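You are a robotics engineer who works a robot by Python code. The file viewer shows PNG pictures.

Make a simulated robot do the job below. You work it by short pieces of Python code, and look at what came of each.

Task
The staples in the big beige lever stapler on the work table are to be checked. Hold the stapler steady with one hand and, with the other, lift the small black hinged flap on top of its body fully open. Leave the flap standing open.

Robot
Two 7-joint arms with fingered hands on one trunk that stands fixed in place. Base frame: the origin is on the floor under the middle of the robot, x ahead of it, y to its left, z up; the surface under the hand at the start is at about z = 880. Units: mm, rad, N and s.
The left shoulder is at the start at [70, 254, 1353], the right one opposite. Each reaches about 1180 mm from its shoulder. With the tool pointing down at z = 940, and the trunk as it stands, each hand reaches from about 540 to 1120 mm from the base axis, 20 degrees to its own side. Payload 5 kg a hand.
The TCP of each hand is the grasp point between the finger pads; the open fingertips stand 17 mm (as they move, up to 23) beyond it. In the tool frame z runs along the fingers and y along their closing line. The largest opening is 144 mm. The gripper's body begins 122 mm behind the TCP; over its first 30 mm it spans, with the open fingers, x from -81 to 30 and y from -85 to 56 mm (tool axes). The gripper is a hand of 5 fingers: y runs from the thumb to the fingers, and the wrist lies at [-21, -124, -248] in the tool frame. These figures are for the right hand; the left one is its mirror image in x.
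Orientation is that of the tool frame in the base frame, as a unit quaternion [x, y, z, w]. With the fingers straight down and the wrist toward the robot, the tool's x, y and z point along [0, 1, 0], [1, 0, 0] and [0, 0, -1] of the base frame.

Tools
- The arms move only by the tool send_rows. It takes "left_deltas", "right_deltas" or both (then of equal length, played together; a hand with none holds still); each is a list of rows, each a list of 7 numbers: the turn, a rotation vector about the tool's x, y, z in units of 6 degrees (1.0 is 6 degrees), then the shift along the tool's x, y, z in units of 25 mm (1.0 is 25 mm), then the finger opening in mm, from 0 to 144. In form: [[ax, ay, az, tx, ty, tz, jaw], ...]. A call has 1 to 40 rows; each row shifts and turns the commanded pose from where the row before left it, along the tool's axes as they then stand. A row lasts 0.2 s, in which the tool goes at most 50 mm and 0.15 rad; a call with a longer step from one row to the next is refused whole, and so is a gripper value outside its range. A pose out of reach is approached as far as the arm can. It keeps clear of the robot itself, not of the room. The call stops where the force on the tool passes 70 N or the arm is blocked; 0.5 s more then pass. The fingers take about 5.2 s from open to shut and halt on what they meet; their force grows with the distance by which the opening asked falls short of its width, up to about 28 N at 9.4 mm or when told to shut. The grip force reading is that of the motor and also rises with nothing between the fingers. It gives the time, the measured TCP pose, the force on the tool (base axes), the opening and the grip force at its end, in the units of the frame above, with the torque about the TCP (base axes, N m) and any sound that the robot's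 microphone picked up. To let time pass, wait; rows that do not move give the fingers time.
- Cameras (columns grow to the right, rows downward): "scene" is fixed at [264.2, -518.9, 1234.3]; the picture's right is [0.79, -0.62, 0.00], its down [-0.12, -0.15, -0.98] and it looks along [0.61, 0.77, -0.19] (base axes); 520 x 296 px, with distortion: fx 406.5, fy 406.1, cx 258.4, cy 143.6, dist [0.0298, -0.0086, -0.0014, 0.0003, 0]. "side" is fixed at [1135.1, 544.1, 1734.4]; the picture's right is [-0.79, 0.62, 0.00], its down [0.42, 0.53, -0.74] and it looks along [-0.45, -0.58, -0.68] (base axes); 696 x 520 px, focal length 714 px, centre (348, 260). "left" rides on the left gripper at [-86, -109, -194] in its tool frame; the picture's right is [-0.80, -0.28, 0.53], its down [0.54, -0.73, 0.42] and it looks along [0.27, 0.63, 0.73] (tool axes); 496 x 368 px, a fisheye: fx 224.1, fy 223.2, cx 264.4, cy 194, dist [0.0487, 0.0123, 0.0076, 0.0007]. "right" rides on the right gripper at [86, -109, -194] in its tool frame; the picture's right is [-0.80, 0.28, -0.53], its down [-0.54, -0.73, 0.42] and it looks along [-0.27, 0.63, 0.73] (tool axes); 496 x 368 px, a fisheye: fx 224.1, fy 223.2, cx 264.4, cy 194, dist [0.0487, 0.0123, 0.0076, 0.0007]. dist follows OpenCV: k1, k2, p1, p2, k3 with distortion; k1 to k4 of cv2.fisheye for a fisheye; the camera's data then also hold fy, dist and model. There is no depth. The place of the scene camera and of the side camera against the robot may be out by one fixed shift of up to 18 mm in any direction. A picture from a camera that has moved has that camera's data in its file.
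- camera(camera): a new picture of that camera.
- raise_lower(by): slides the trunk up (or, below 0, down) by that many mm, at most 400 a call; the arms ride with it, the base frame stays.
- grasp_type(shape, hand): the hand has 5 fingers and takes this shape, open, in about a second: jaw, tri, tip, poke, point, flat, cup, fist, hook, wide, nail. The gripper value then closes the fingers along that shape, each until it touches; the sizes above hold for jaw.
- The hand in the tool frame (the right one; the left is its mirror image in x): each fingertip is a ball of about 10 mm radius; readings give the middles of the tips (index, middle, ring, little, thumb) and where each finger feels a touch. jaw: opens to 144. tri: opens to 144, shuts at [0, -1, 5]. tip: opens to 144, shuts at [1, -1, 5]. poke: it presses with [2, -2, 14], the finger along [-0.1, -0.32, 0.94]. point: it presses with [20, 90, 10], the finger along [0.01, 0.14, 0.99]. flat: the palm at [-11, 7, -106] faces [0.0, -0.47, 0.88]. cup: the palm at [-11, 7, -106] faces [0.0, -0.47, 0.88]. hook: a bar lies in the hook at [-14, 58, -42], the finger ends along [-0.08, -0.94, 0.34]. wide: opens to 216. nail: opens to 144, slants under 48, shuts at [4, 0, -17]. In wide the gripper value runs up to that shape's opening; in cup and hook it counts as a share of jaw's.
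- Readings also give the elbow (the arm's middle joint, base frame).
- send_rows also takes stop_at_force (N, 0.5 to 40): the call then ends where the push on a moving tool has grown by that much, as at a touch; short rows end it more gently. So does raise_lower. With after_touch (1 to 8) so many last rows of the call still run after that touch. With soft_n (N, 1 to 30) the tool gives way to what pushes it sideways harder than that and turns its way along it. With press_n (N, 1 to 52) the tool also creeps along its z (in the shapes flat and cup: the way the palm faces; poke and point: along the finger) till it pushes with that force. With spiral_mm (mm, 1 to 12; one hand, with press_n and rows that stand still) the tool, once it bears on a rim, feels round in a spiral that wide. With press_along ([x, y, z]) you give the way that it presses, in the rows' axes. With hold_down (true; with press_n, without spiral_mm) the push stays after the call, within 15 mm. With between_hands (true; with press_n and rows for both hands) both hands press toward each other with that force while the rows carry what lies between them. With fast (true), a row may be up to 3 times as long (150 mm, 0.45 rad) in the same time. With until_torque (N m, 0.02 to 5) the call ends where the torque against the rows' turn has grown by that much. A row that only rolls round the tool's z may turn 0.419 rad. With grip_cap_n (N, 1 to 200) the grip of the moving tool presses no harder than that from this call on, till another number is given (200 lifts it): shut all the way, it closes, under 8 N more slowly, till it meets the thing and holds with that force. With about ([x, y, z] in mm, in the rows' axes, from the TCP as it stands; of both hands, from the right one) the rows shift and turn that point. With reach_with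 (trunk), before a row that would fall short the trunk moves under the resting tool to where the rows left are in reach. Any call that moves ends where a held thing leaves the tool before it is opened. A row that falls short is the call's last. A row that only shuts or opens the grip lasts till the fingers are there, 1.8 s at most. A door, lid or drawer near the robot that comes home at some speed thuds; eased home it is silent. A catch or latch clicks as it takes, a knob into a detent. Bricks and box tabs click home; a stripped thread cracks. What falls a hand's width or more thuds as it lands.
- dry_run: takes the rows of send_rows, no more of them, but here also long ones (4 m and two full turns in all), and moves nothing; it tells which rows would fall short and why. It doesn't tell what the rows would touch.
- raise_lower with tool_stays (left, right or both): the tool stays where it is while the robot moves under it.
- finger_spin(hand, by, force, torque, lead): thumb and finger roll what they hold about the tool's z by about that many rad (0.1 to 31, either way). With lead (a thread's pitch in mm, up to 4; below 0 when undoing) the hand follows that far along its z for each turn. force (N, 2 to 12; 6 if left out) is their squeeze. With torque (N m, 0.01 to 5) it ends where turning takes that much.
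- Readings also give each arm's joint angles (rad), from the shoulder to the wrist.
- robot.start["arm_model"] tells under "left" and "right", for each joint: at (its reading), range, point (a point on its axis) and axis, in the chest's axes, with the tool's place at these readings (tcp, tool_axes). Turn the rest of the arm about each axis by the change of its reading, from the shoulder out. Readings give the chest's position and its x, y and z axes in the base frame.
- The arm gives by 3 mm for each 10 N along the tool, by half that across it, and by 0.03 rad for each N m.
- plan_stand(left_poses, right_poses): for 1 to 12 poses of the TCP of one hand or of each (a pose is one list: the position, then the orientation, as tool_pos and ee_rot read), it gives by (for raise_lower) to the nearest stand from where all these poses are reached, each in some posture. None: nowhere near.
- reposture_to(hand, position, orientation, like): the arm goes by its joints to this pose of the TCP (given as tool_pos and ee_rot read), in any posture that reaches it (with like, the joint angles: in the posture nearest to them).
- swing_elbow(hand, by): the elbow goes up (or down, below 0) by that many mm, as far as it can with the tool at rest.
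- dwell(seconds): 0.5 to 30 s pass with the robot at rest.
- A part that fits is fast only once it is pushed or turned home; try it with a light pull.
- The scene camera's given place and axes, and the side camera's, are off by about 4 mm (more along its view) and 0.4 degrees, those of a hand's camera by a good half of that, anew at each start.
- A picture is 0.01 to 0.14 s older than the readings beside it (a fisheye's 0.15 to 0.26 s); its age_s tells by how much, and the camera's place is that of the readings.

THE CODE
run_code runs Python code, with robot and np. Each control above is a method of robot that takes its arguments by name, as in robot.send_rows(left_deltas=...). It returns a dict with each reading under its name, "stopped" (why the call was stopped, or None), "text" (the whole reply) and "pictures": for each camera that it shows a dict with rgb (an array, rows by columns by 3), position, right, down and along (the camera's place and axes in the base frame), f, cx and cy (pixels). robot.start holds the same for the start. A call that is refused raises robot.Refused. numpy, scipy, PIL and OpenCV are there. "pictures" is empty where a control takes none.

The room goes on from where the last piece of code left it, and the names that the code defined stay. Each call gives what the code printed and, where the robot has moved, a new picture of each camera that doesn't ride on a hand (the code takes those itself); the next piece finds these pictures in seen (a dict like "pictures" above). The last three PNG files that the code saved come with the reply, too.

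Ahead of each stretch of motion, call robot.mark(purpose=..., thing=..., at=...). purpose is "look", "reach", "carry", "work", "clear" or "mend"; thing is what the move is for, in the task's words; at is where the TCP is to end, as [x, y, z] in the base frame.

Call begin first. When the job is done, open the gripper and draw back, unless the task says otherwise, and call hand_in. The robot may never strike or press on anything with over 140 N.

Request:
begin()

```text
The code runs in /workdir/runs/start0.
t: 0.0
left_tool_pos: [656.2, 447.8, 1162.2]
left_ee_rot: [0.707, 0.707, -0.001, -0.001]
left_contact_force: [-0.5, 0.0, 0.2]
left_ft_torque: [-0.01, -0.02, -0.02]
left_finger_gap: 143.3
left_finger_force: 0.1
left_shape: jaw
left_fingertips: [[-9.7, 81.0, 4.5], [16.0, 81.9, 5.9], [38.7, 82.8, 0.4], [60.4, 80.5, -25.9], [0.1, -82.9, 3.2]]
left_joint angles: [0.524, 0.915, -0.019, 2.108, 0.923, -1.761, 0.438]
left_elbow: [243.1, 624.8, 1124.2]
right_tool_pos: [697.5, -123.6, 1159.8]
right_ee_rot: [0.707, 0.707, -0.001, 0.0]
right_contact_force: [0.0, 0.3, -0.6]
right_ft_torque: [0.01, 0.03, -0.02]
right_finger_gap: 143.7
right_finger_force: 0.0
right_shape: jaw
right_fingertips: [[8.7, 81.2, 4.6], [-15.7, 82.0, 5.7], [-40.0, 82.5, 0.0], [-60.5, 79.7, -27.0], [0.6, -83.4, 3.3]]
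right_joint angles: [1.58, 0.771, -1.443, 2.096, -2.128, 1.517, -1.831]
right_elbow: [429.3, -555.3, 1360.5]
trunk travel left (down, up): [-451.0, 489.0]
chest position: [7.5, 1.1, 1352.4]
chest axes: [[1.0, 0.0004, -0.0052], [-0.0004, 1.0, -0.001], [0.0052, 0.001, 1.0]]
at 0 s; pictures: scene, side
```

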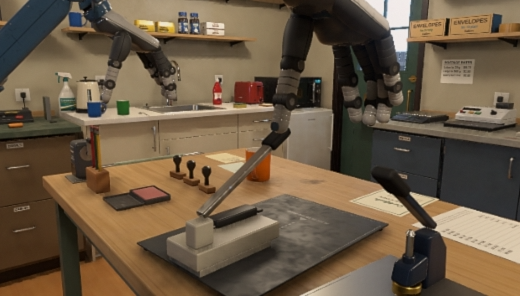

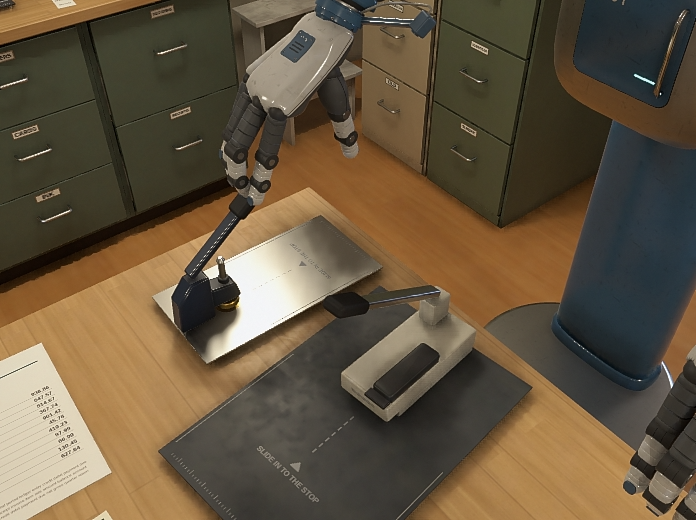

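```python
from PIL import Image
import cv2, os
print(os.getcwd())
print(robot.start.keys())
P={}
for c in ['scene','side','left','right']:
    r=robot.camera(camera=c)
    P[c]=r['pictures'][c]
    print(c,{k:v for k,v in P[c].items() if k!='rgb'})
def crop(p,x0,y0,x1,y1,s,name):
    im=Image.fromarray(p['rgb'] if isinstance(p,dict) else p).crop((x0,y0,x1,y1)).resize((int((x1-x0)*s),int((y1-y0)*s)),Image.BICUBIC)
    im.save(name)
crop(P['side'],310,260,500,440,6,'a.png')
crop(P['scene'],150,110,310,290,6,'b.png')
Image.fromarray(np.hstack([P['left']['rgb'],P['right']['rgb']])).resize((1984,736),Image.BICUBIC).save('c.png')
print(robot.start['arm_model'])
```

```text
/workdir/runs/start0
dict_keys(['stopped', 'text', 't', 'left_tool_pos', 'left_ee_rot', 'left_contact_force', 'left_ft_torque', 'left_finger_gap', 'left_finger_force', 'left_shape', 'left_fingertips', 'left_joint angles', 'left_elbow', 'right_tool_pos', 'right_ee_rot', 'right_contact_force', 'right_ft_torque', 'right_finger_gap', 'right_finger_force', 'right_shape', 'right_fingertips', 'right_joint angles', 'right_elbow', 'trunk travel left (down, up)', 'chest position', 'chest axes', 'pictures', 'arm_model'])
scene {'position': array([ 264.2, -518.9, 1234.3]), 'right': array([ 0.787 , -0.6169,  0.    ]), 'down': array([-0.1176, -0.15  , -0.9817]), 'along': array([ 0.6056,  0.7726, -0.1906]), 'f': 406.5, 'cx': 258.4, 'cy': 143.6, 'fy': 406.1, 'dist': array([ 0.0298, -0.0086, -0.0014,  0.0003,  0.    ]), 'model': 'radial', 'age_s': 0.017}
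side {'position': array([1135.1,  544.1, 1734.4]), 'right': array([-0.7878,  0.616 ,  0.    ]), 'down': array([ 0.4165,  0.5327, -0.7367]), 'along': array([-0.4538, -0.5804, -0.6762]), 'f': 714.3, 'cx': 348.0, 'cy': 260.0, 'age_s': 0.045}
left {'position': array([ 547.6,  361.7, 1356.7]), 'right': array([-0.2835, -0.7967, -0.5336]), 'down': array([-0.7267,  0.5416, -0.4225]), 'along': array([ 0.6257,  0.268 , -0.7326]), 'f': 224.1, 'cx': 264.4, 'cy': 194.0, 'fy': 223.2, 'dist': array([0.0487, 0.0123, 0.0076, 0.0007]), 'model': 'fisheye', 'age_s': 0.201}
right {'position': array([ 590.2,  -37.5, 1354.3]), 'right': array([ 0.2851, -0.7959,  0.534 ]), 'down': array([-0.7262, -0.5431, -0.4216]), 'along': array([ 0.6256, -0.2676, -0.7328]), 'f': 224.1, 'cx': 264.4, 'cy': 194.0, 'fy': 223.2, 'dist': array([0.0487, 0.0123, 0.0076, 0.0007]), 'model': 'fisheye', 'age_s': 0.235}
{'left': {'at': [0.52325, 0.91508, -0.01833, 2.10871, 0.92415, -1.76174, 0.43738], 'range': [[-1.15192, 2.96706], [-0.40143, 2.56563], [-2.56563, 2.56563], [0.03491, 2.51327], [-2.86234, 2.86234], [-2.00713, 2.00713], [-3.00197, 3.00197]], 'point': [[62.9, 170.3, 1.0], [62.9, 252.3, 1.0], [106.1, 363.7, -72.8], [237.5, 623.1, -227.7], [344.0, 589.2, -139.2], [517.4, 466.9, 64.0], [550.9, 467.0, 20.3]], 'axis': [[0.0, -1.0, -0.001], [0.8636, -0.0005, 0.5042], [-0.3075, -0.7931, 0.5258], [0.3837, -0.609, -0.6942], [-0.5903, 0.4164, -0.6915], [-0.3356, -0.9057, -0.259], [-0.6088, -0.0013, 0.7933]], 'slides': [False, False, False, False, False, False, False], 'tcp': [643.9, 446.0, -183.2], 'tool_axes': [[-0.0005, 1.0, 0.0012], [1.0, 0.0004, 0.0088], [0.0088, 0.0012, -1.0]]}, 'right': {'at': [1.57917, 0.77074, -1.44269, 2.09631, -2.12738, 1.51687, -1.83085], 'range': [[-1.15192, 2.96706], [-0.40143, 2.56563], [-2.56563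, 2.56563], [0.03491, 2.51327], [-2.86234, 2.86234], [-2.00713, 2.00713], [-3.00197, 3.00197]], 'point': [[62.9, -173.1, 0.6], [62.9, -255.1, 0.5], [163.7, -352.9, 1.8], [422.9, -556.2, 9.6], [489.5, -431.4, 28.1], [558.9, -148.0, 61.8], [592.5, -147.9, 18.2]], 'axis': [[0.0, -1.0, -0.001], [0.0135, 0.001, -0.9999], [0.7174, -0.6967, 0.009], [-0.1024, -0.0927, 0.9904], [0.2363, 0.9649, 0.1147], [-0.7663, 0.2576, -0.5885], [0.6093, 0.0009, -0.793]], 'slides': [False, False, False, False, False, False, False], 'tcp': [685.6, -126.4, -185.2], 'tool_axes': [[-0.0002, 1.0, 0.001], [1.0, 0.0002, 0.0093], [0.0093, 0.001, -1.0]]}}
at 0 s; pictures: a.png, b.png, c.png
```

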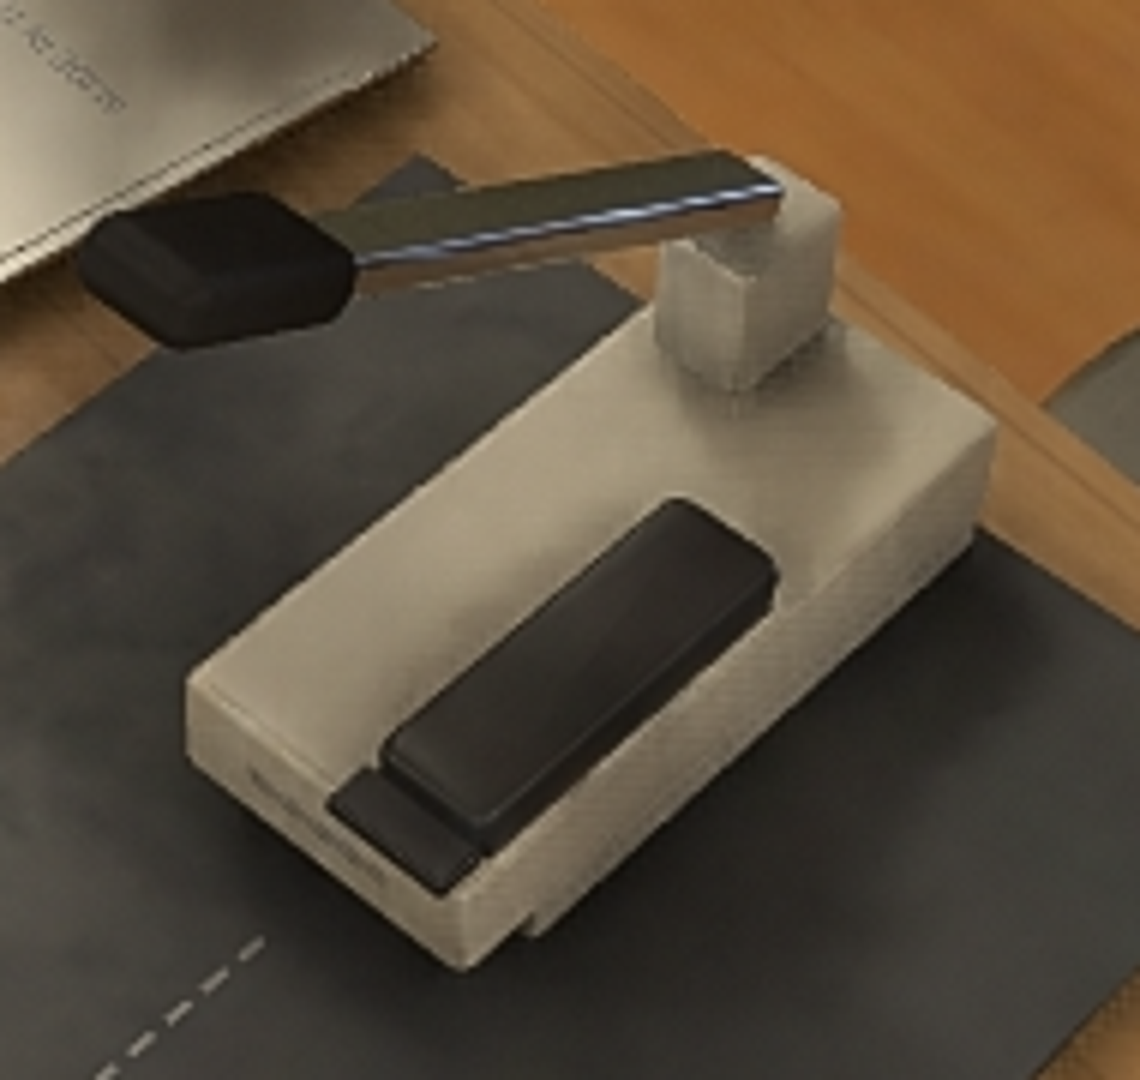

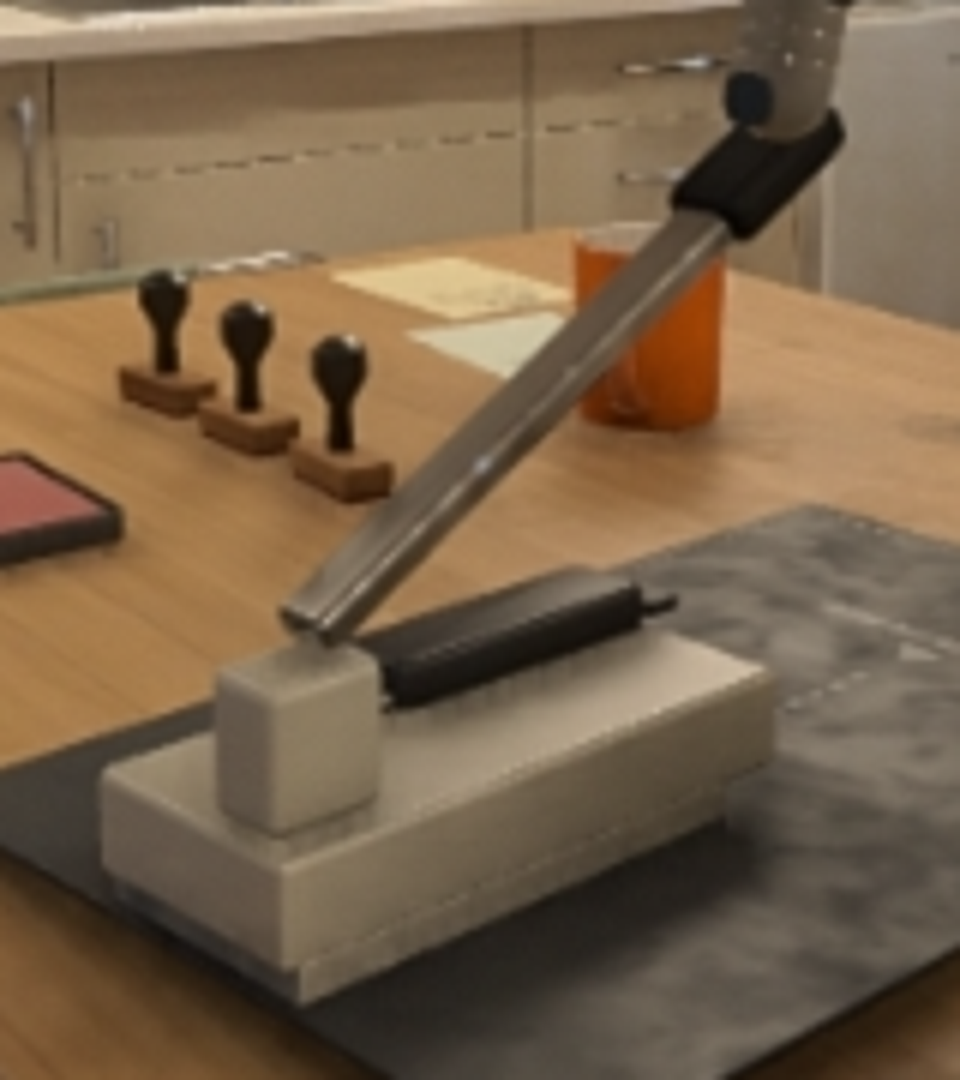

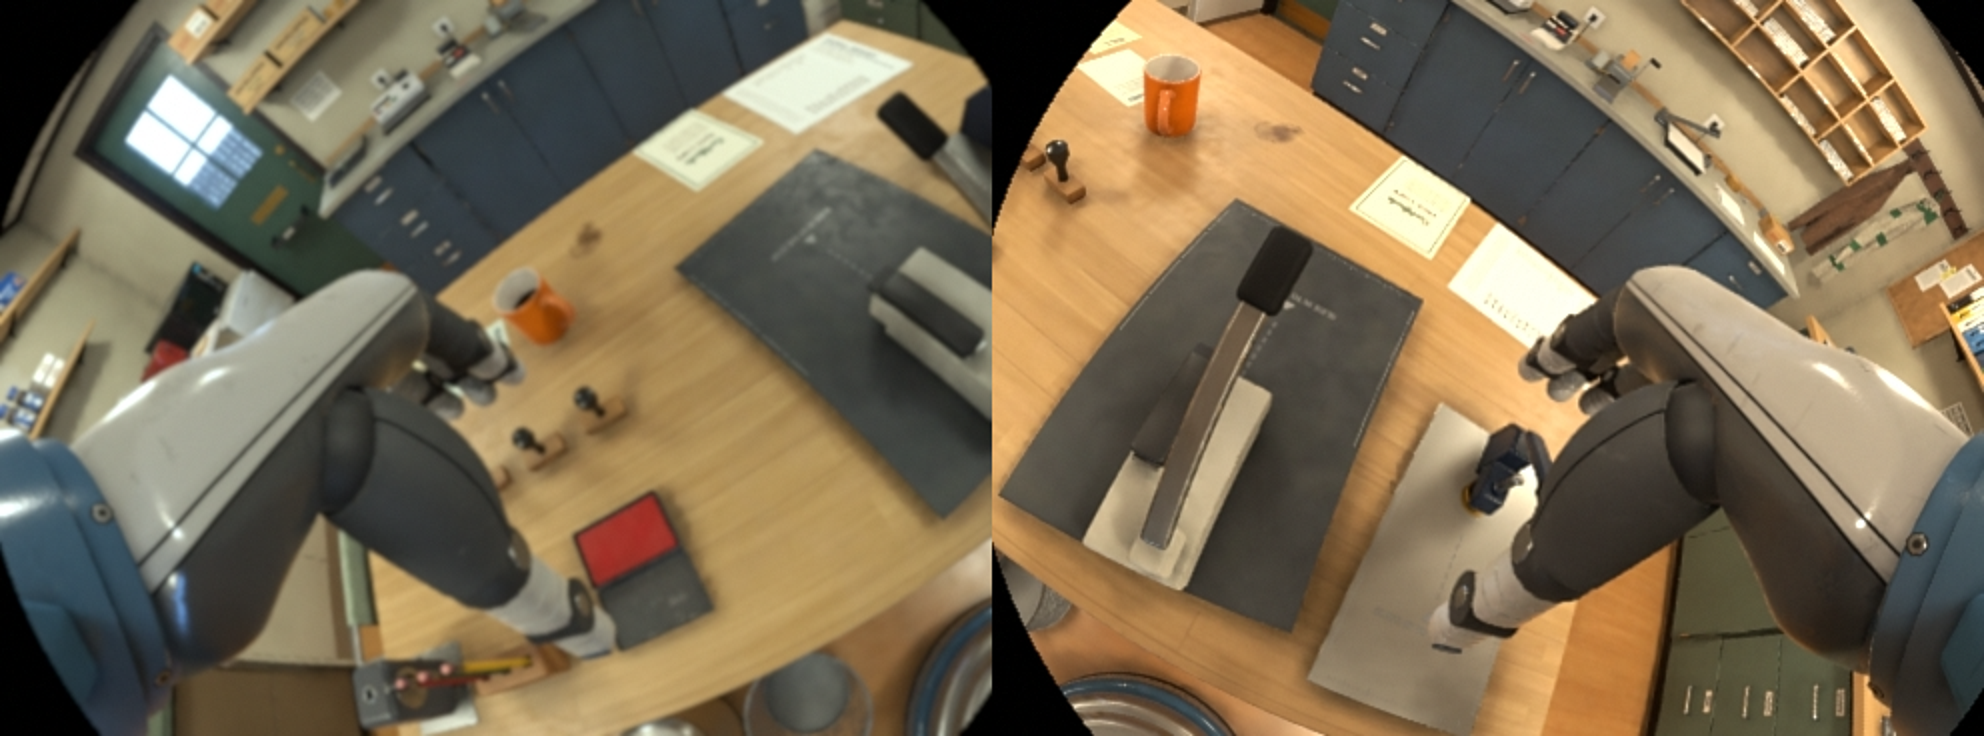

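```python
from scipy.spatial.transform import Rotation as Rot
from scipy.optimize import least_squares
def Kof(p): return np.array([[p['f'],0,p['cx']],[0,p.get('fy',p['f']),p['cy']],[0,0,1.]])
def ray(p,u,v):
    K=Kof(p); pt=np.array([[[u,v]]],float)
    if p.get('model')=='fisheye':
        xd=(u-K[0,2])/K[0,0]; yd=(v-K[1,2])/K[1,1]; td=np.hypot(xd,yd); k=p['dist']; t=td
        for _ in range(30):
            t=t-(t*(1+k[0]*t**2+k[1]*t**4+k[2]*t**6+k[3]*t**8)-td)/(1+3*k[0]*t**2+5*k[1]*t**4+7*k[2]*t**6+9*k[3]*t**8)
        d=np.array([np.sin(t)*xd/td,np.sin(t)*yd/td,np.cos(t)])
    elif 'dist' in p:
        x,y=cv2.undistortPoints(pt,K,np.array(p['dist']))[0,0]; d=np.array([x,y,1])
    else: d=np.array([(u-K[0,2])/K[0,0],(v-K[1,2])/K[1,1],1])
    w=d[0]*p['right']+d[1]*p['down']+d[2]*p['along']
    return np.array(p['position'],float), w/np.linalg.norm(w)
def proj(p,X):
    X=np.atleast_2d(X)-p['position']; c=np.stack([X@p['right'],X@p['down'],X@p['along']],1); K=Kof(p)
    if p.get('model')=='fisheye':
        r=np.hypot(c[:,0],c[:,1]); t=np.arctan2(r,c[:,2]); k=p['dist']; td=t*(1+k[0]*t**2+k[1]*t**4+k[2]*t**6+k[3]*t**8)
        return np.stack([K[0,0]*td*c[:,0]/r+K[0,2],K[1,1]*td*c[:,1]/r+K[1,2]],1)
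    return cv2.projectPoints(c,np.zeros(3),np.zeros(3),K,np.array(p.get('dist',np.zeros(5)),float))[0][:,0]
def tri(obs):
    A=np.zeros((3,3));b=np.zeros(3);rs=[ray(*o) for o in obs]
    for o,d in rs:
        M=np.eye(3)-np.outer(d,d);A+=M;b+=M@o
    X=np.linalg.solve(A,b)
    return X.round(1),[round(float(np.linalg.norm(np.cross(X-o,d))),1) for o,d in rs]
def onz(p,u,v,z):
    o,d=ray(p,u,v); return (o+d*(z-o[2])/d[2]).round(1)
S=lambda x,y:(P['side'],310+x/6-.5,260+y/6-.5)
C=lambda x,y:(P['scene'],150+x/6-.5,110+y/6-.5)
L=lambda x,y:(P['left'],x/2-.5,y/2-.5)
R=lambda x,y:(P['right'],(x-992)/2-.5,y/2-.5)
print('far right top',tri([S(187,680),C(772,668)]),tri([S(187,680),C(772,668),R(1273,392),L(920,248)]))
print('near left top',tri([S(997,420),C(102,772)]),tri([S(997,420),C(102,772),R(1083,541)]))
print('tab right',tri([S(328,803),C(678,597)]))
print('flap far right top',tri([S(383,745),C(640,587)]))
print('flap near right top',tri([S(678,495),C(397,665)]))
print('post near left',tri([S(838,205),C(217,672)]))
print('lever tip right',tri([S(85,240),C(840,115)]))
for n,o in dict(a=S(415,152),b=(P['side'],532,386),c=(P['side'],159,451)).items(): print(n,onz(*o,882))
for o in [R(1293,631),R(999,495),R(1422,300),R(1237,199),L(677,267),L(816,149),L(944,518),(P['scene'],137,243),(P['scene'],388,225),(P['scene'],284,194)]: print(onz(*o,882))
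crop(P['right'],20,100,180,310,5,'a.png')
crop(P['left'],410,30,496,220,6,'b.png')
```

```text
far right top (array([752.6,  40.3, 938.5]), [1.3, 1.3]) (array([760.3,  46.5, 939.6]), [7.0, 5.6, 4.4, 5.7])
near left top (array([546.3,  99.1, 939.3]), [0.3, 0.3]) (array([552.7, 103.3, 940.3]), [5.1, 5.3, 7.6])
tab right (array([754. ,  92.3, 947.1]), [0.1, 0.1])
flap far right top (array([737.5,  91.8, 954.5]), [0.2, 0.2])
flap near right top (array([635. ,  79. , 956.1]), [0.7, 0.7])
post near left (array([558.2,  49. , 982.6]), [0.2, 0.2])
lever tip right (array([ 785.5,   49.4, 1114.1]), [0.2, 0.2])
a [ 560.4 -106.2  882. ]
b [518.4 197.5 882. ]
c [1004.3  -42.5  882. ]
[585.4 -85.6 882. ]
[542.6 217.3 882. ]
[1025.9  -21.9  882. ]
[988.2 276.5 882. ]
[987.3 263.8 882. ]
[1029.1  -32.7  882. ]
[544.  205.3 882. ]
[544.7 234.  882. ]
[1021.9  -21.   882. ]
[986.5 287.5 882. ]
at 0 s; pictures: a.png, b.png
```

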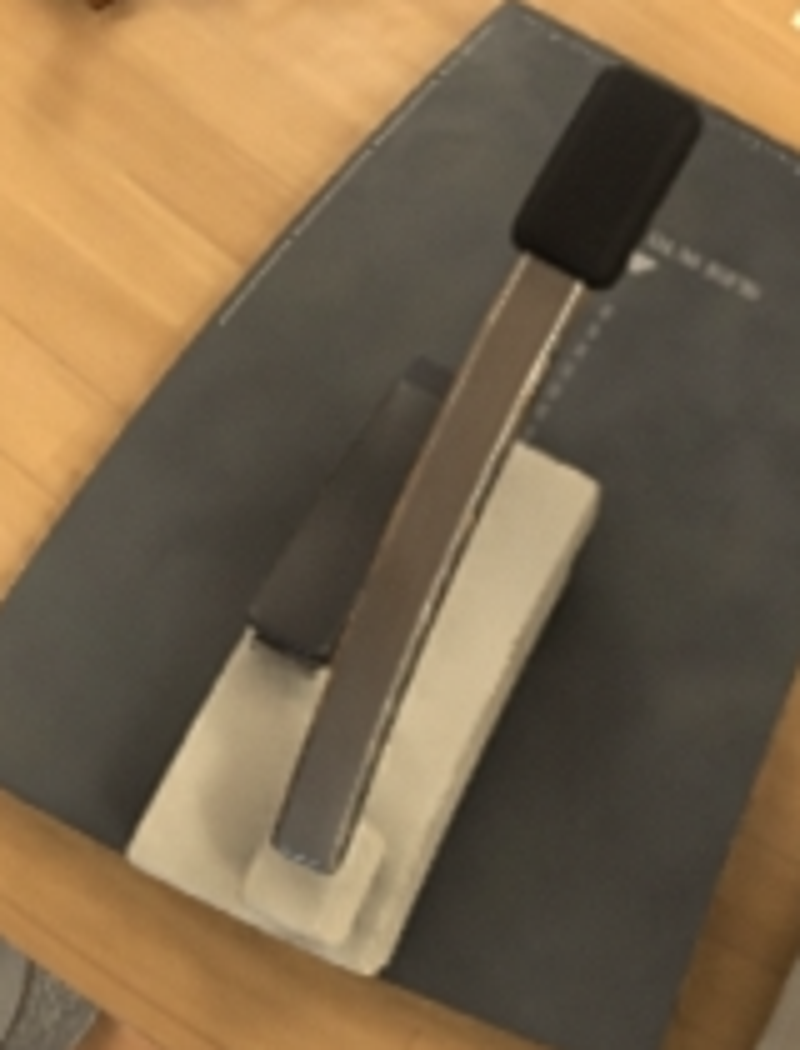

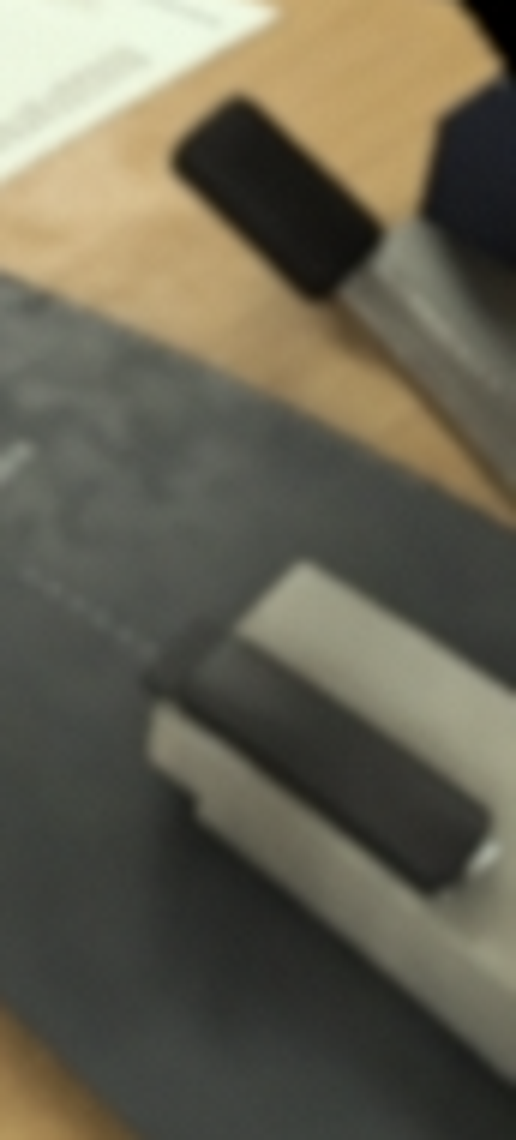

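```python
AV={}
for c in P:
    ims=[robot.camera(camera=c)['pictures'][c]['rgb'].astype(float) for _ in range(6)]
    print(c,np.abs(ims[0]-ims[1]).mean())
    AV[c]=np.mean(ims,0).clip(0,255).astype(np.uint8)
def gam(a,g=0.6): return (255*(a/255.)**g).astype(np.uint8)
crop(gam(AV['side']),140,260,560,520,4,'a.png')
crop(gam(AV['scene']),120,110,400,296,6,'b.png')
crop(gam(AV['right']),0,80,240,330,5,'c.png')
```

```text
scene 0.8005933818433818
side 0.79839927792514
left 7.107090419004208
right 13.00244711313698
at 0 s; pictures: a.png, b.png, c.png
```

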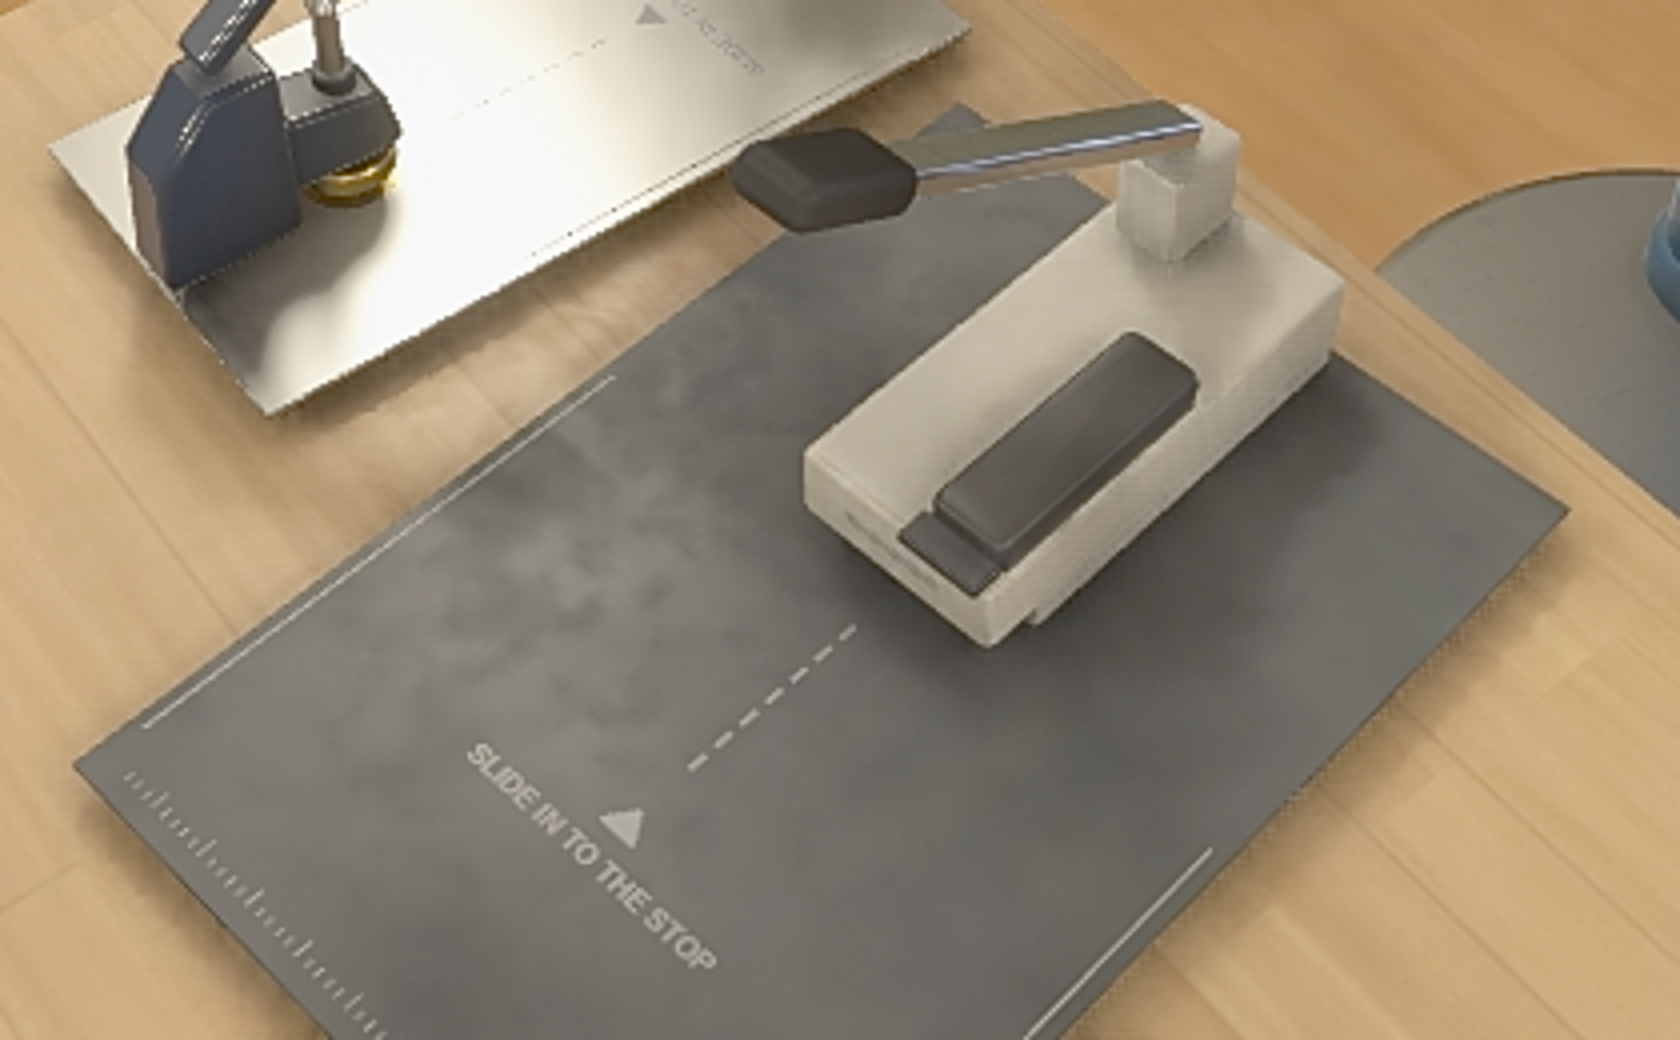

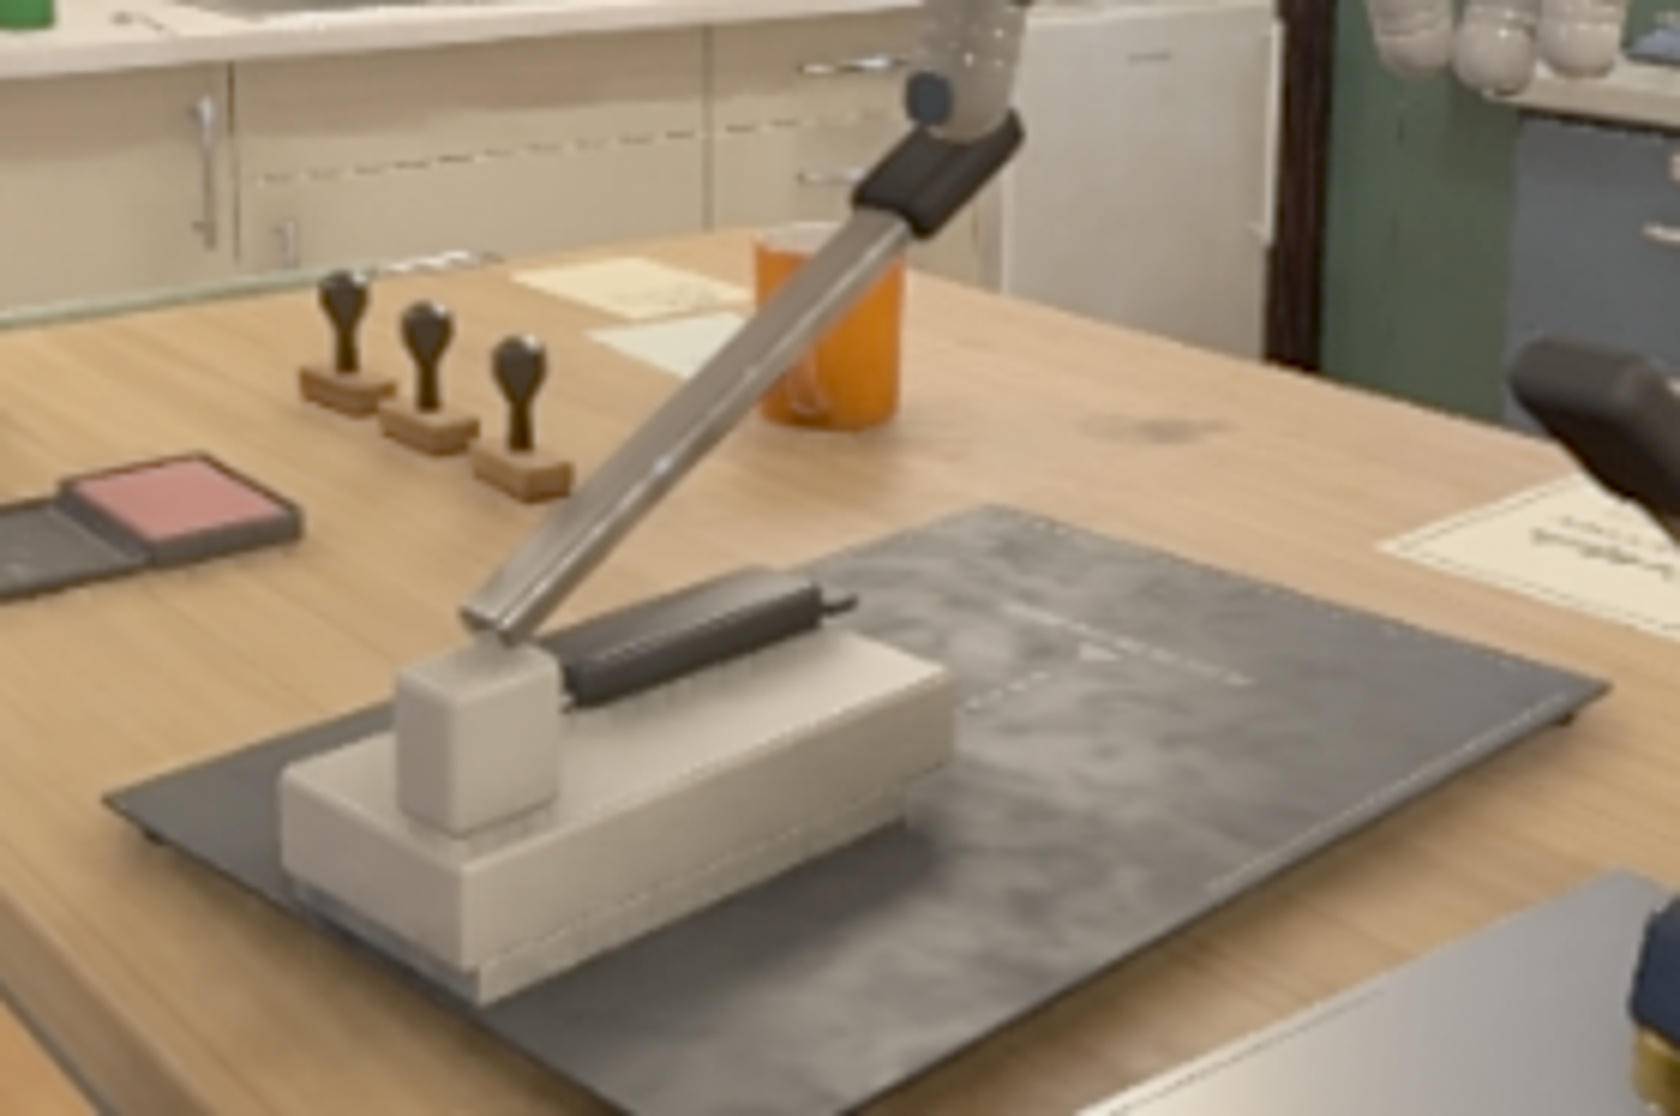

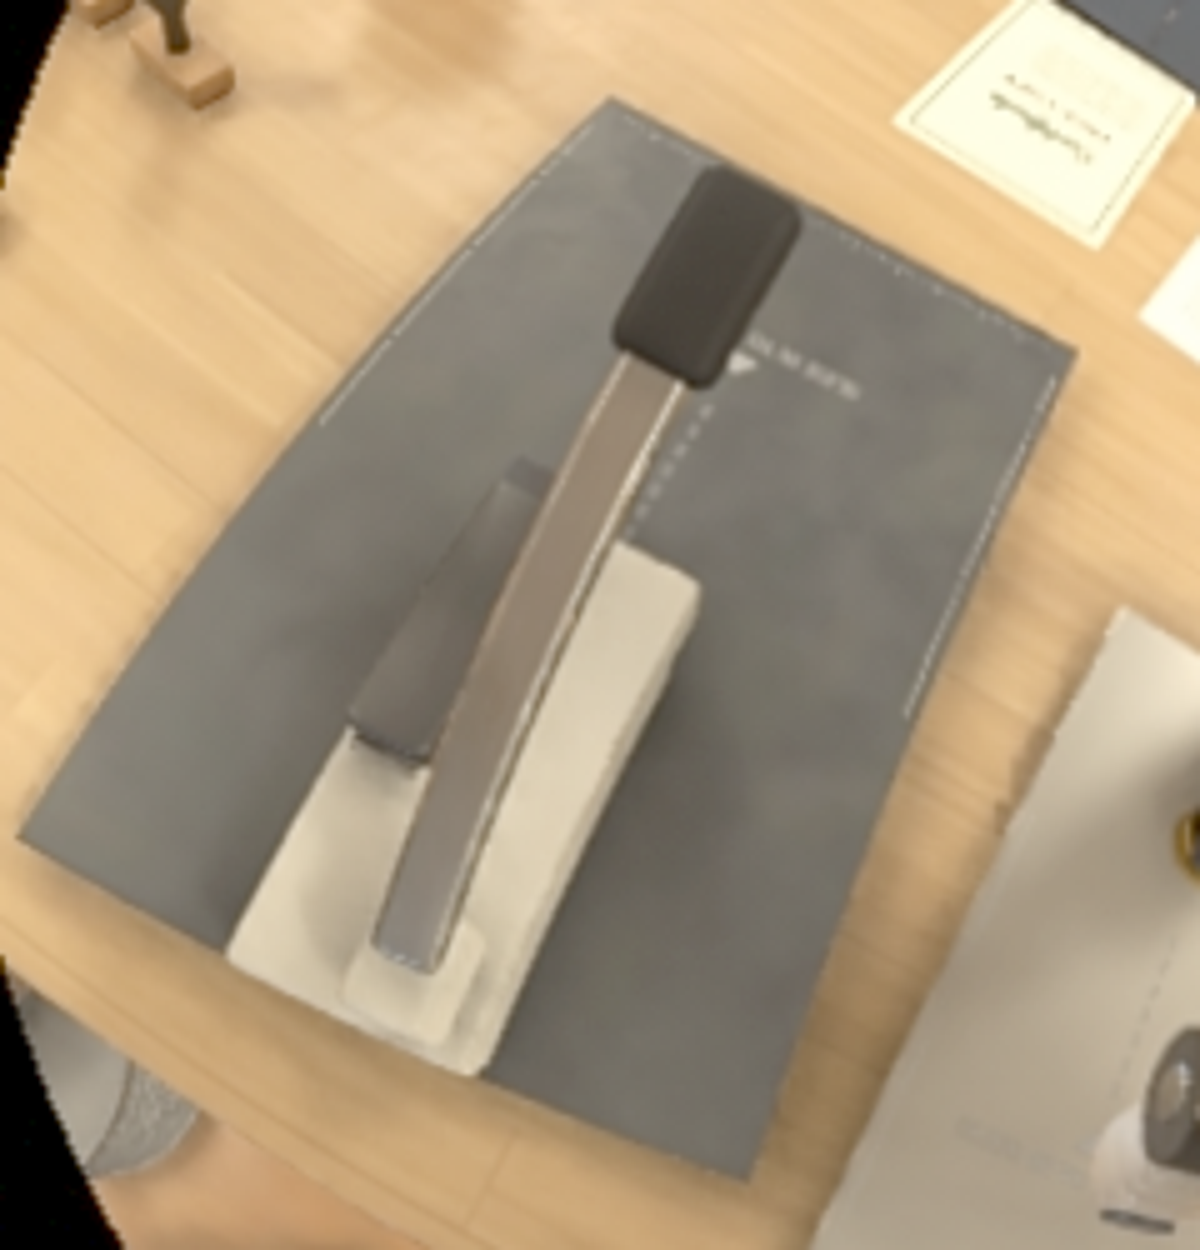

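```python
crop(gam(AV['left']),290,20,496,280,5,'a.png')
crop(gam(AV['side']),200,100,380,240,7,'b.png')
crop(gam(AV['scene']),250,60,420,150,8,'c.png')
def pose(r,h): return np.array(r[h+'_tool_pos'],float),Rot.from_quat(r[h+'_ee_rot']).as_matrix()
for h in ['left','right']:
    p,Rm=pose(robot.start,h); T=p+np.array(robot.start[h+'_fingertips'])@Rm.T
    print(h,T.round(1)); print('side',proj(P['side'],T).round(1),((proj(P['side'],T)+.5-[200,100])*7).round()); print('scene',proj(P['scene'],T).round(1),((proj(P['scene'],T)+.5-[250,60])*8).round())
```

```text
left [[ 737.2  438.1 1157.5]
 [ 738.1  463.8 1156.1]
 [ 739.   486.5 1161.6]
 [ 736.8  508.2 1187.9]
 [ 573.3  447.9 1159.2]]
side [[628.4 489.2]
 [652.4 511.9]
 [677.  529.2]
 [712.8 532.1]
 [739.3 401.4]] [[3002. 2728.]
 [3170. 2887.]
 [3342. 3008.]
 [3593. 3028.]
 [3779. 2113.]]
scene [[173.   95.2]
 [168.9  95.1]
 [165.2  92.5]
 [160.4  82.2]
 [106.4  97.2]] [[ -612.   285.]
 [ -645.   285.]
 [ -674.   264.]
 [ -713.   182.]
 [-1145.   302.]]
right [[ 778.7 -114.9 1155.1]
 [ 779.5 -139.3 1154. ]
 [ 780.  -163.6 1159.7]
 [ 777.2 -184.1 1186.8]
 [ 614.1 -123.  1156.6]]
side [[252.5 204.5]
 [242.2 196.4]
 [231.8 184.5]
 [223.4 160.2]
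 [347.7 156.7]] [[ 371.  735.]
 [ 299.  679.]
 [ 226.  595.]
 [ 167.  425.]
 [1037.  400.]]
scene [[357.7 116. ]
 [370.9 118.2]
 [385.1 115.9]
 [397.6  98.5]
 [282.2 125.1]] [[ 866.  452.]
 [ 972.  469.]
 [1085.  451.]
 [1185.  312.]
 [ 261.  525.]]
at 0 s; pictures: a.png, b.png, c.png
```

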